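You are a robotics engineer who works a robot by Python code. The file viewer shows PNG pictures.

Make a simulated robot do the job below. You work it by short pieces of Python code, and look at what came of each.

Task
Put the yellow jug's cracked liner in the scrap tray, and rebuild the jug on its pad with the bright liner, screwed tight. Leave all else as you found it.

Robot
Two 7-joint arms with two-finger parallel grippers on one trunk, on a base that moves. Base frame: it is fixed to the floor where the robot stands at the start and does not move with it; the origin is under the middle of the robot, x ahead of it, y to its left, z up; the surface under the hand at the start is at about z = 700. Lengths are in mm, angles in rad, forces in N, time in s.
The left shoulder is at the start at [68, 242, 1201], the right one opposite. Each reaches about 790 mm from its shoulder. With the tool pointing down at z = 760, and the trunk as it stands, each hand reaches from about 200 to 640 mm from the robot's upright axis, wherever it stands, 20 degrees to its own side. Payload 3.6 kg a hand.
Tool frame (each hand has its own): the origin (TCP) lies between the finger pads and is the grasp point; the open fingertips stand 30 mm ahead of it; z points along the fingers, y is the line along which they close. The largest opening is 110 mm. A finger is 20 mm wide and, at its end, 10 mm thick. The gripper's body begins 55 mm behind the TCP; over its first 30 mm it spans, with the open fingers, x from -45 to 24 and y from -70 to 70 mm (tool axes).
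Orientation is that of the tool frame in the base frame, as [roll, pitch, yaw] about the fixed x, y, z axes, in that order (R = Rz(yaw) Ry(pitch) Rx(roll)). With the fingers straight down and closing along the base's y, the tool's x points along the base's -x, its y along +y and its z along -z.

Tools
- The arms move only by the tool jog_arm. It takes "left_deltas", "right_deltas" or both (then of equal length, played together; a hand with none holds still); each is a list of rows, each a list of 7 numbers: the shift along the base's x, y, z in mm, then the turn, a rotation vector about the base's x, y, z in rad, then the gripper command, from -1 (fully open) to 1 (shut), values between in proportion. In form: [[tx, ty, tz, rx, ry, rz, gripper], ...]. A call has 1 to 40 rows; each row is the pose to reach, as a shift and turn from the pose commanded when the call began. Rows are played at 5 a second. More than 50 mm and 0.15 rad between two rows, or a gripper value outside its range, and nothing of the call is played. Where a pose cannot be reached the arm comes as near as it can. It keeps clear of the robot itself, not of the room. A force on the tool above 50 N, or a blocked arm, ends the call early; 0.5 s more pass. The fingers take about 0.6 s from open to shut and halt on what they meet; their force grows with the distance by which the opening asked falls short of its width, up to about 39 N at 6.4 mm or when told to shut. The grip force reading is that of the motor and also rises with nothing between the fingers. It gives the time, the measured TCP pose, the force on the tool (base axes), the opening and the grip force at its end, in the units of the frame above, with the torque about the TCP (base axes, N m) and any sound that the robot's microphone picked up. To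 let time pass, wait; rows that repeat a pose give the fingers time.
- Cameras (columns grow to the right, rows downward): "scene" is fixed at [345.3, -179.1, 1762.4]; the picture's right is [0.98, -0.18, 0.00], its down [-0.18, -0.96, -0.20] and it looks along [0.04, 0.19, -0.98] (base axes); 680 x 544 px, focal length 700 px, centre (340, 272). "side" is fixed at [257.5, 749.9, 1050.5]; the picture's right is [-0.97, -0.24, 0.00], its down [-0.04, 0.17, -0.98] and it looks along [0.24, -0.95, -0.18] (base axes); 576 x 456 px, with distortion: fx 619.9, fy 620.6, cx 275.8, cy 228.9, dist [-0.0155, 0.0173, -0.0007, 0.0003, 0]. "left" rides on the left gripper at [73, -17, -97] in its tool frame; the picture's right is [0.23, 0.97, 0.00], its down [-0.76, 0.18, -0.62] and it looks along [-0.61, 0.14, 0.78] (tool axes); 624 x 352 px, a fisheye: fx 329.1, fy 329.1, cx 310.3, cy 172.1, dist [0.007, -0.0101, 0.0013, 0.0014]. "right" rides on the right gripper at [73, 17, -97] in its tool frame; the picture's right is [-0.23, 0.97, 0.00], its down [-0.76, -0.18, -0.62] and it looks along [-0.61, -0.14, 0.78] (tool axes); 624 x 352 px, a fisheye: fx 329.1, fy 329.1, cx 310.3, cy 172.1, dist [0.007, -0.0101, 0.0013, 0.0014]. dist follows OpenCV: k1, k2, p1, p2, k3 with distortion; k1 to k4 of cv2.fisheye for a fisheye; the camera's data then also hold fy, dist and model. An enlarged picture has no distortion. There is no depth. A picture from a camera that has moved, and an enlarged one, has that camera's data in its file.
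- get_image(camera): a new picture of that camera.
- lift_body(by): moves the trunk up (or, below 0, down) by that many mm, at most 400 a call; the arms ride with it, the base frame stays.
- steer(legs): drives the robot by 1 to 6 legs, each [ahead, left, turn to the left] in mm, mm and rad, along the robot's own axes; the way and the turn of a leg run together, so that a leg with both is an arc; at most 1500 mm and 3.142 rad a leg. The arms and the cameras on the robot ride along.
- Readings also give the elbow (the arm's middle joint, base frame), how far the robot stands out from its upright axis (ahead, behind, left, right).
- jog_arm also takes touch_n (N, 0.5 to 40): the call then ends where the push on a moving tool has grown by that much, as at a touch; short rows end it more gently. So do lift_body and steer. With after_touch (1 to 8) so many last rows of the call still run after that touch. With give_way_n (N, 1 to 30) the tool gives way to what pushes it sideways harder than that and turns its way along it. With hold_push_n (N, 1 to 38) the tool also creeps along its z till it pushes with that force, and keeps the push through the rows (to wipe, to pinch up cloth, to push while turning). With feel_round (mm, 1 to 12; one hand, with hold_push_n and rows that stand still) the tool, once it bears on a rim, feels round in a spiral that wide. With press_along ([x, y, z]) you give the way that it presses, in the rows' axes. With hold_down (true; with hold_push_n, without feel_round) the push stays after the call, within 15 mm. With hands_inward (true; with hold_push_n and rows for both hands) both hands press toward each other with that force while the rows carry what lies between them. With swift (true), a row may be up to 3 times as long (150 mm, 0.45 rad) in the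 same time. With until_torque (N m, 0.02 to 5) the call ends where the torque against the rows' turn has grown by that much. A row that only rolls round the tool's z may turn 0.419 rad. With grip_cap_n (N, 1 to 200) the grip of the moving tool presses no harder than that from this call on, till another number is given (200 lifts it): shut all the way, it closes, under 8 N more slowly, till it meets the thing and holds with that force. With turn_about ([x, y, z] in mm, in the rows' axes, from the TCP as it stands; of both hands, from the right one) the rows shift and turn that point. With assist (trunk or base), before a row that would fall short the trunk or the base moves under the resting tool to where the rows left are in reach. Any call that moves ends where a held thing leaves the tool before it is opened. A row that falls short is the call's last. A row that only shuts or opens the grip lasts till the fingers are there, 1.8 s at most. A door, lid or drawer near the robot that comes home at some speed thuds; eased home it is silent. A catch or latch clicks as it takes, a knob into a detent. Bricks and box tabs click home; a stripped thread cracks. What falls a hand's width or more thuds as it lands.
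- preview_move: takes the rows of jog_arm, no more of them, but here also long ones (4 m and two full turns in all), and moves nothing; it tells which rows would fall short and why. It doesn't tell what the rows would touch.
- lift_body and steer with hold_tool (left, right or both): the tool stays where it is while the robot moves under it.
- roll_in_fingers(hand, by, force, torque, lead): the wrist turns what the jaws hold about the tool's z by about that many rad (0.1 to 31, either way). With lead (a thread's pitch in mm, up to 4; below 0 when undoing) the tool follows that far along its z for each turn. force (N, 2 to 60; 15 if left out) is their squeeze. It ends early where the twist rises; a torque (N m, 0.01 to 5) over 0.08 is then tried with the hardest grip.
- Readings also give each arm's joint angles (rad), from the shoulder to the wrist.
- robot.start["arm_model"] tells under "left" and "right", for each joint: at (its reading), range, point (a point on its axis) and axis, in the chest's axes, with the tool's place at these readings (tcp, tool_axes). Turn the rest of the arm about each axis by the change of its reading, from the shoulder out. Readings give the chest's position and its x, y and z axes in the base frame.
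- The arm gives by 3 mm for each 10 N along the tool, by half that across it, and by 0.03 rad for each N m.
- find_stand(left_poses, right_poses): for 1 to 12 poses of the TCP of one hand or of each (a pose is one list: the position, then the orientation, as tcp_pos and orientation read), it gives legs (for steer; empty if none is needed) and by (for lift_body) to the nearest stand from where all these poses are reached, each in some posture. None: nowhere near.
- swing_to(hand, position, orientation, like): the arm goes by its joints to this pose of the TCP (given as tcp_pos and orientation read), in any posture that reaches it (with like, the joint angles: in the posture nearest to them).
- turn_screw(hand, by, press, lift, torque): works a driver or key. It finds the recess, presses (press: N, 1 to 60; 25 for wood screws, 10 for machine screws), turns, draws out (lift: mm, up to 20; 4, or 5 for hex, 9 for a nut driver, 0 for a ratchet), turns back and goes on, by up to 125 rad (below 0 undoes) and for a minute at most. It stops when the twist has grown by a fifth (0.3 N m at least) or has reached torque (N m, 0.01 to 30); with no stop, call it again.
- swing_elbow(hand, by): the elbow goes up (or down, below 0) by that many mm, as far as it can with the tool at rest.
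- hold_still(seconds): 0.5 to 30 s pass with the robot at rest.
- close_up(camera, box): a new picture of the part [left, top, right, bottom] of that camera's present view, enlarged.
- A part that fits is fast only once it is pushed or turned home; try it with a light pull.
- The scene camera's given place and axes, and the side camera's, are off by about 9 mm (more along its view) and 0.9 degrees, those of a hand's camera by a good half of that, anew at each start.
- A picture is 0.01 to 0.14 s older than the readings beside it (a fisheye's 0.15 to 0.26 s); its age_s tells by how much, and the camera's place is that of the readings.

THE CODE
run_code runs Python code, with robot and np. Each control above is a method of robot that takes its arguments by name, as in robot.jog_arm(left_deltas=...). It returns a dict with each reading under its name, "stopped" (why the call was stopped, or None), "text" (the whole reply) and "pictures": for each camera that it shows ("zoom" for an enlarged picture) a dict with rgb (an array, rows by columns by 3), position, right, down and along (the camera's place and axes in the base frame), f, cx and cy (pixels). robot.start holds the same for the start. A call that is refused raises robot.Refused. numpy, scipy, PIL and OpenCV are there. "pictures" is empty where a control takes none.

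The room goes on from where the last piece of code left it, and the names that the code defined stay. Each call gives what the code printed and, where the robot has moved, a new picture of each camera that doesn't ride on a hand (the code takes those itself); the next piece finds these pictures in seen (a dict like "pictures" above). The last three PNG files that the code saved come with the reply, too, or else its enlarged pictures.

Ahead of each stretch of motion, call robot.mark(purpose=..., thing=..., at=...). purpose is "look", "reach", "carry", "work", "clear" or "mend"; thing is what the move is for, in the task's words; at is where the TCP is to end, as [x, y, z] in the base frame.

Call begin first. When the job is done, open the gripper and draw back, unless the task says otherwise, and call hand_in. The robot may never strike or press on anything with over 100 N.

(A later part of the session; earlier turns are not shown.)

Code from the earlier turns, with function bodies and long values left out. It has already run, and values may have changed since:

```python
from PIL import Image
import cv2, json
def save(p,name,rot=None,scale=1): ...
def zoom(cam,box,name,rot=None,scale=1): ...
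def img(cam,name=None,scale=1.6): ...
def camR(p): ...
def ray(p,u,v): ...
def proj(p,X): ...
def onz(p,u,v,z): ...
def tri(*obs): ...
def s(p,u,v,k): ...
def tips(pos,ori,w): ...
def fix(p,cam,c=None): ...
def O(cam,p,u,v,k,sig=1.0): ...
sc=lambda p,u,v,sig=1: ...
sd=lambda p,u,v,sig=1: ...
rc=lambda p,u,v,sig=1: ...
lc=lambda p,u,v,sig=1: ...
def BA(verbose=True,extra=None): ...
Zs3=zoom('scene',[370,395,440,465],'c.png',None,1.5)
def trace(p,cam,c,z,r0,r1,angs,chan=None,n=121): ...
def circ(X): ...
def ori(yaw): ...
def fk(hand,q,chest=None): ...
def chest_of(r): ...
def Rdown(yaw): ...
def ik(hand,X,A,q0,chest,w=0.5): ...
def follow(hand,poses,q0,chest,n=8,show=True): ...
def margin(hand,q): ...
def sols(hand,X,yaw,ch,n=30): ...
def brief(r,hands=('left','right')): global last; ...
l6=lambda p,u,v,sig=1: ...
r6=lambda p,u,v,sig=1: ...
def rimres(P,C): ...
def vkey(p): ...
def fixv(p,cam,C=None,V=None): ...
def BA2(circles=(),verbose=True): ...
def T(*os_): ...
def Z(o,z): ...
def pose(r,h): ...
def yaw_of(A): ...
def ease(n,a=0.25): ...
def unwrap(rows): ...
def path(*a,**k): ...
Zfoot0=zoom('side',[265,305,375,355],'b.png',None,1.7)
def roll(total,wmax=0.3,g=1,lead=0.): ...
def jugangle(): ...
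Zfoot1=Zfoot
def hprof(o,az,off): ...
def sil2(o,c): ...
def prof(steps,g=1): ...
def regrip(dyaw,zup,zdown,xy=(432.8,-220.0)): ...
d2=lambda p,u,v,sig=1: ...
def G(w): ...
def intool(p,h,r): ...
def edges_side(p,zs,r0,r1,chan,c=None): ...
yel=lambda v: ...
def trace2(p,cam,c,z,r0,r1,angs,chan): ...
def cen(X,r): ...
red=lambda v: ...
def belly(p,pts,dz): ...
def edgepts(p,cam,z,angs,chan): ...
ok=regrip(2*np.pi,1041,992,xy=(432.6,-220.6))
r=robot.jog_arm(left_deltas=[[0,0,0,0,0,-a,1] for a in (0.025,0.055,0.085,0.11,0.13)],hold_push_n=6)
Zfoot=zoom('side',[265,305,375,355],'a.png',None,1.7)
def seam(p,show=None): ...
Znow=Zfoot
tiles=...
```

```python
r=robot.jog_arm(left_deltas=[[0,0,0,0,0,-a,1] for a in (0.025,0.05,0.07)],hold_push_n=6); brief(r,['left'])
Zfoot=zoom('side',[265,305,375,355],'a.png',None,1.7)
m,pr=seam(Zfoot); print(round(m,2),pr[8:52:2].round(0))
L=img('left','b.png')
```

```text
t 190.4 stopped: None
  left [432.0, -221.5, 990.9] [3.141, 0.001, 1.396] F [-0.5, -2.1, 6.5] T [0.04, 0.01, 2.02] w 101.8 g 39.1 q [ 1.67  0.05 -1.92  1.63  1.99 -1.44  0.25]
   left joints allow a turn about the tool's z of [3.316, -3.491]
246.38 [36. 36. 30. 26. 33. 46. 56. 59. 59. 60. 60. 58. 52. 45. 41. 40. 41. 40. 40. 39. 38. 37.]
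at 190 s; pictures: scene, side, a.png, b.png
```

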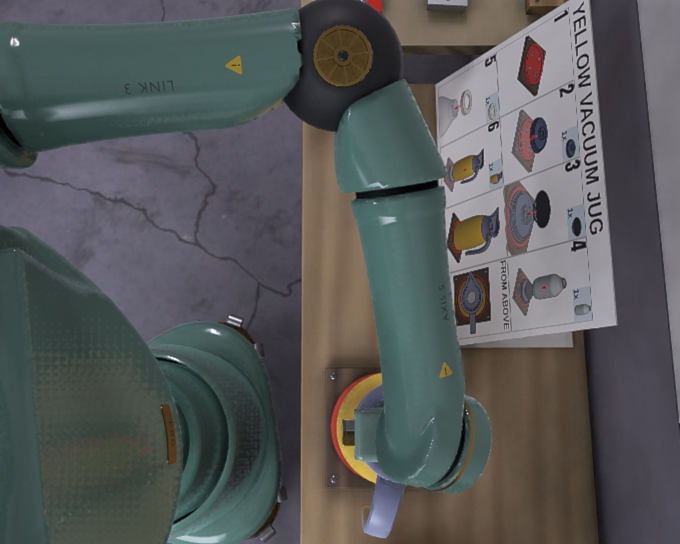

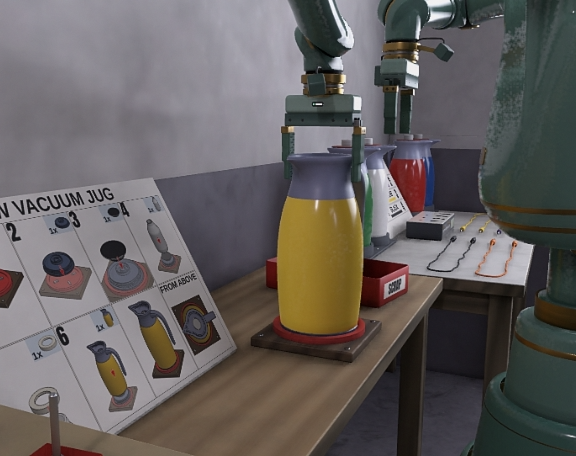

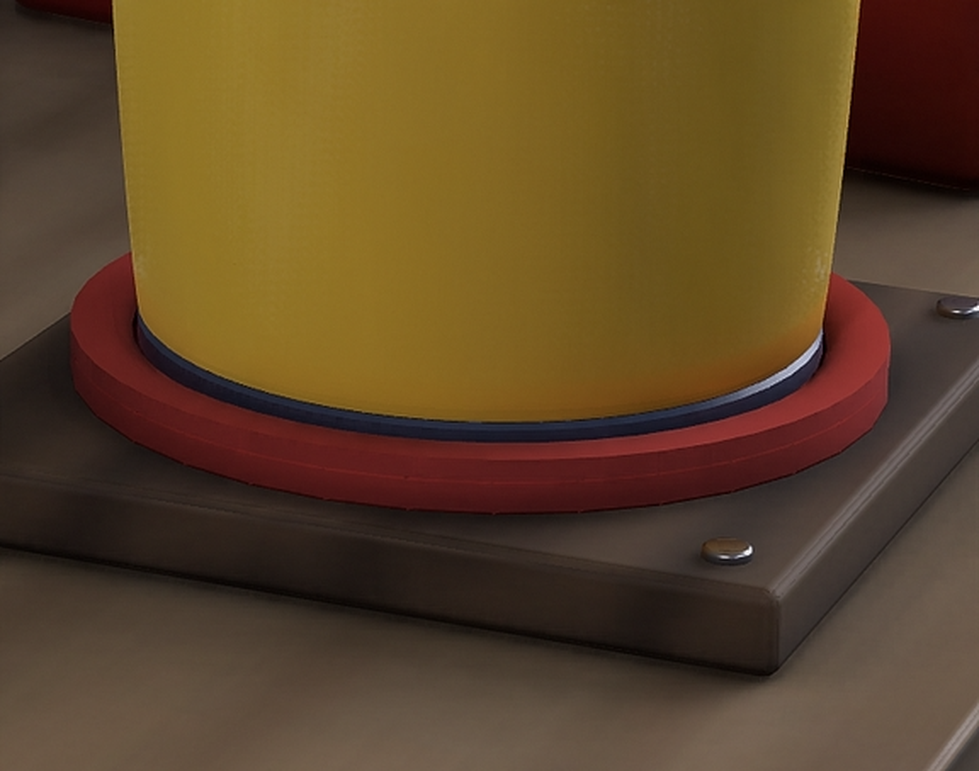

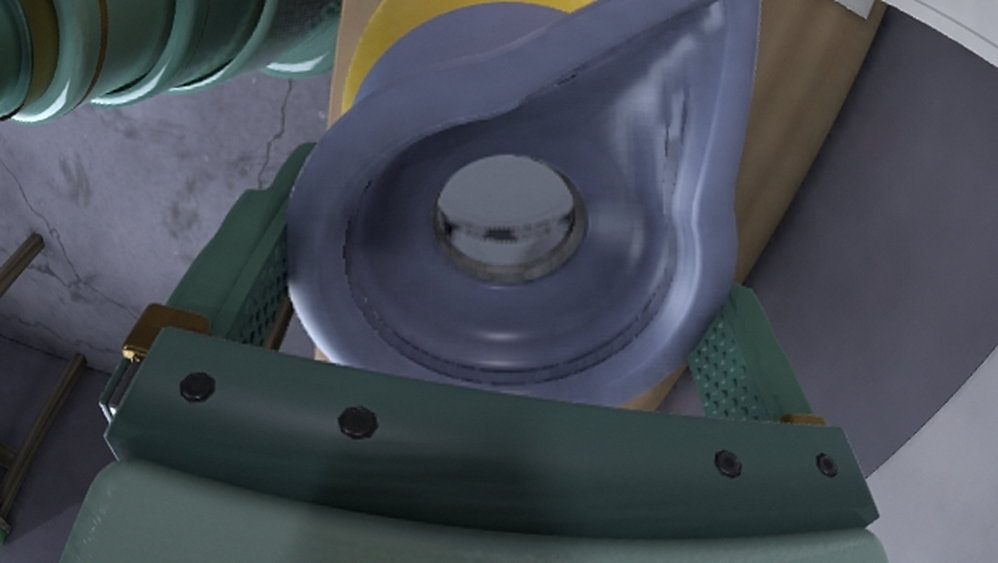

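```python
robot.mark(purpose='clear',thing='rebuilt yellow jug',at=[400,10,1090])
X0=pose(last,'left')[0]
rows=np.array(path('left',[[X0[0],X0[1],1085],[400,10,1090]],g=-1,vmax=32,blend=35,level=False))
rows[:,5]+=0.06
rows=[[0,0,0.8,0,0,0.04,1],[0,0,1.5,0,0,0.06,1],[0,0,1.5,0,0,0.06,-1],[0,0,1.5,0,0,0.06,-1]]+rows.tolist()
pv=robot.preview_move(left_deltas=rows)['text']; print(pv)
r=robot.jog_arm(left_deltas=rows); brief(r)
Zend=zoom('scene',[320,340,480,544],'a.png',None,1.5)
Zend2=zoom('side',[240,130,455,370],'b.png',None,1.7)
Rend=img('right','c.png')
Zfoot=robot.close_up(camera='side',box=[265,305,375,355])['pictures']['zoom']
m,pr=seam(Zfoot); print(round(m,2),pr[8:52:2].round(0))
```

```text
every row is in reach
t 194.4 stopped: None
  left [399.1, 10.0, 1088.6] [3.141, 0.007, 1.389] F [-0.2, 1.3, -0.3] T [-0.01, -0.02, 0.01] w 109.7 g 0.2 q [ 1.93  0.86 -1.92  2.25  2.12 -1.61  0.08]
  right [330.9, -454.1, 1062.6] [3.136, 0.005, 2.969] F [0.0, 0.2, 0.3] T [0.02, 0.0, -0.01] w 109.7 g 0.1 q [ 1.89  1.28 -1.98  2.51 -2.18  1.69 -2.26]
   left joints allow a turn about the tool's z of [3.84, -3.142]
246.27 [36. 37. 29. 23. 31. 45. 55. 59. 59. 60. 60. 59. 52. 45. 41. 40. 40. 40. 39. 39. 37. 36.]
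at 194 s; pictures: scene, side, a.png, b.png, c.png
```

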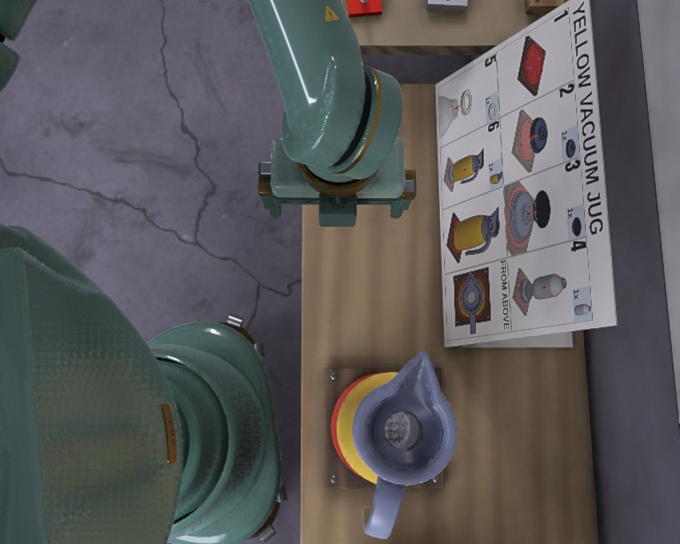

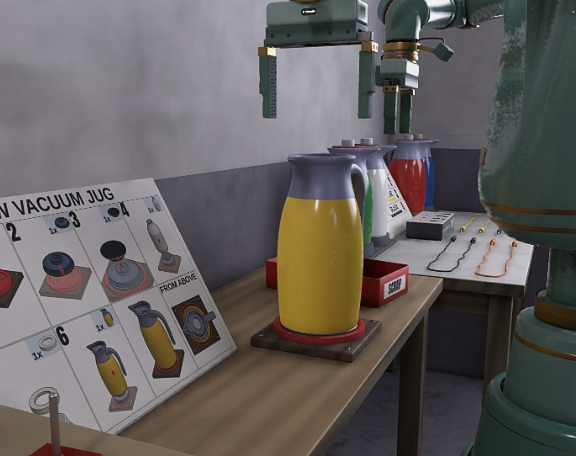

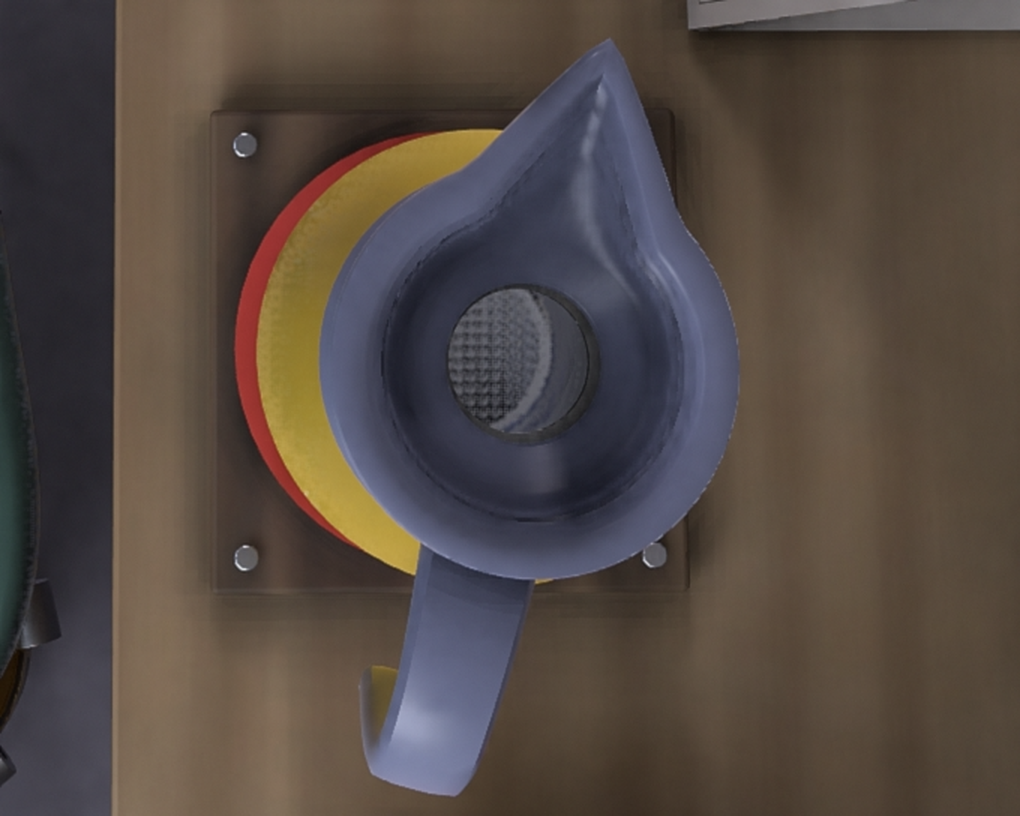

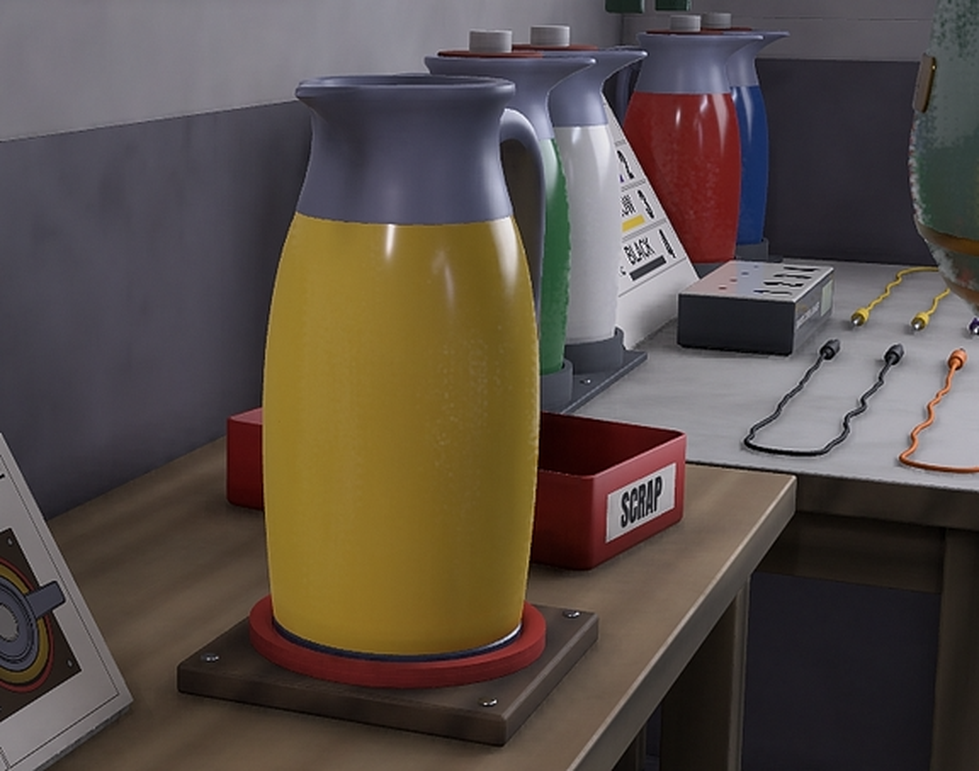

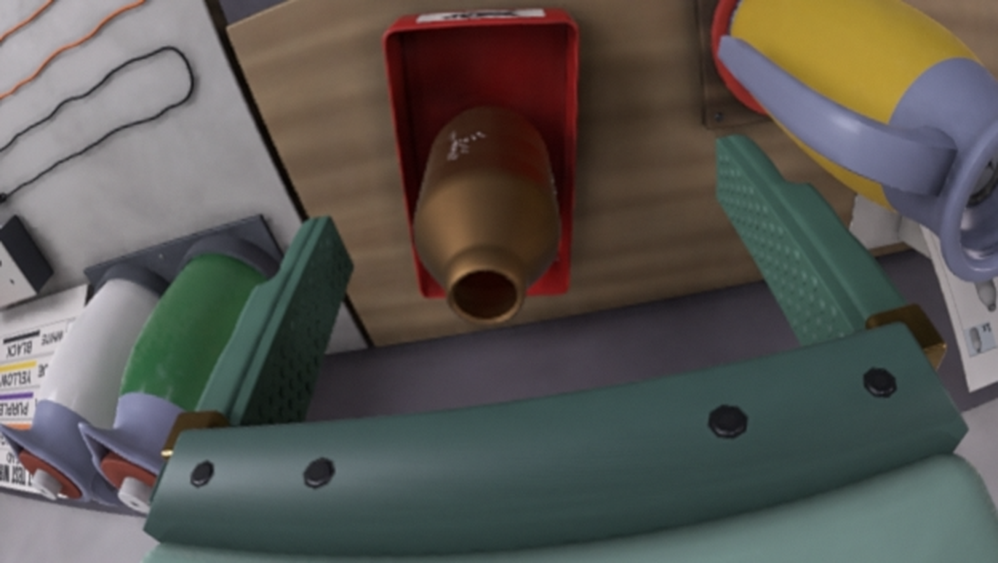

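```python
Ze=zoom('scene',[370,395,440,465],'a.png',None,1.5)
for nm,p in [('start',Zs3),('end',Ze)]:
    print(nm,'ring hole',circ(trace(p,'scene',(432,-219.5),969.5,15,19.6,np.radians(np.arange(-90,60,10))))[0],'body hole',circ(trace(p,'scene',(432.6,-219.8),970.5,19.8,23,np.radians(np.arange(-120,40,10))))[0])
Image.fromarray(np.clip(np.hstack([Zs3['rgb'][90:470,140:520],Ze['rgb'][90:470,140:520]]).astype(float)*1.8,0,255).astype(np.uint8)).resize((1216,608)).save('b.png')
```

```text
start ring hole [ 432.7  -219.89   18.39] body hole [ 432.18 -219.53   21.08]
end ring hole [ 431.22 -218.78   18.66] body hole [ 432.33 -219.9    20.85]
at 194 s; pictures: a.png, b.png
```

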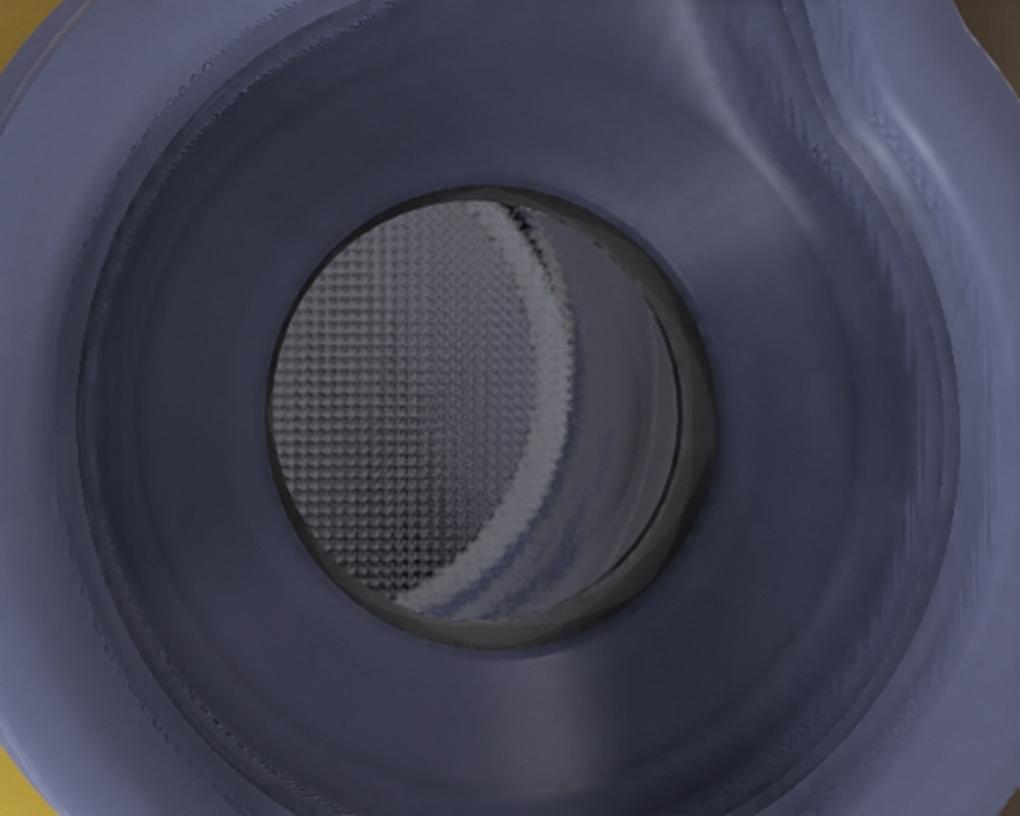

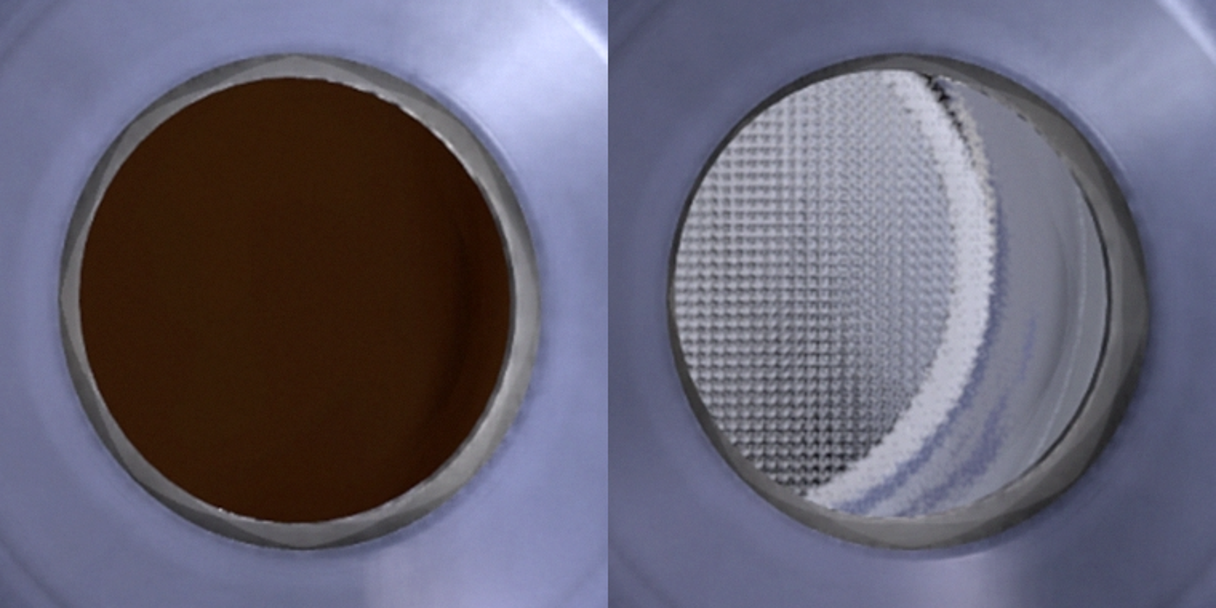

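Request:
hand_in()

```text
Handed in.
```

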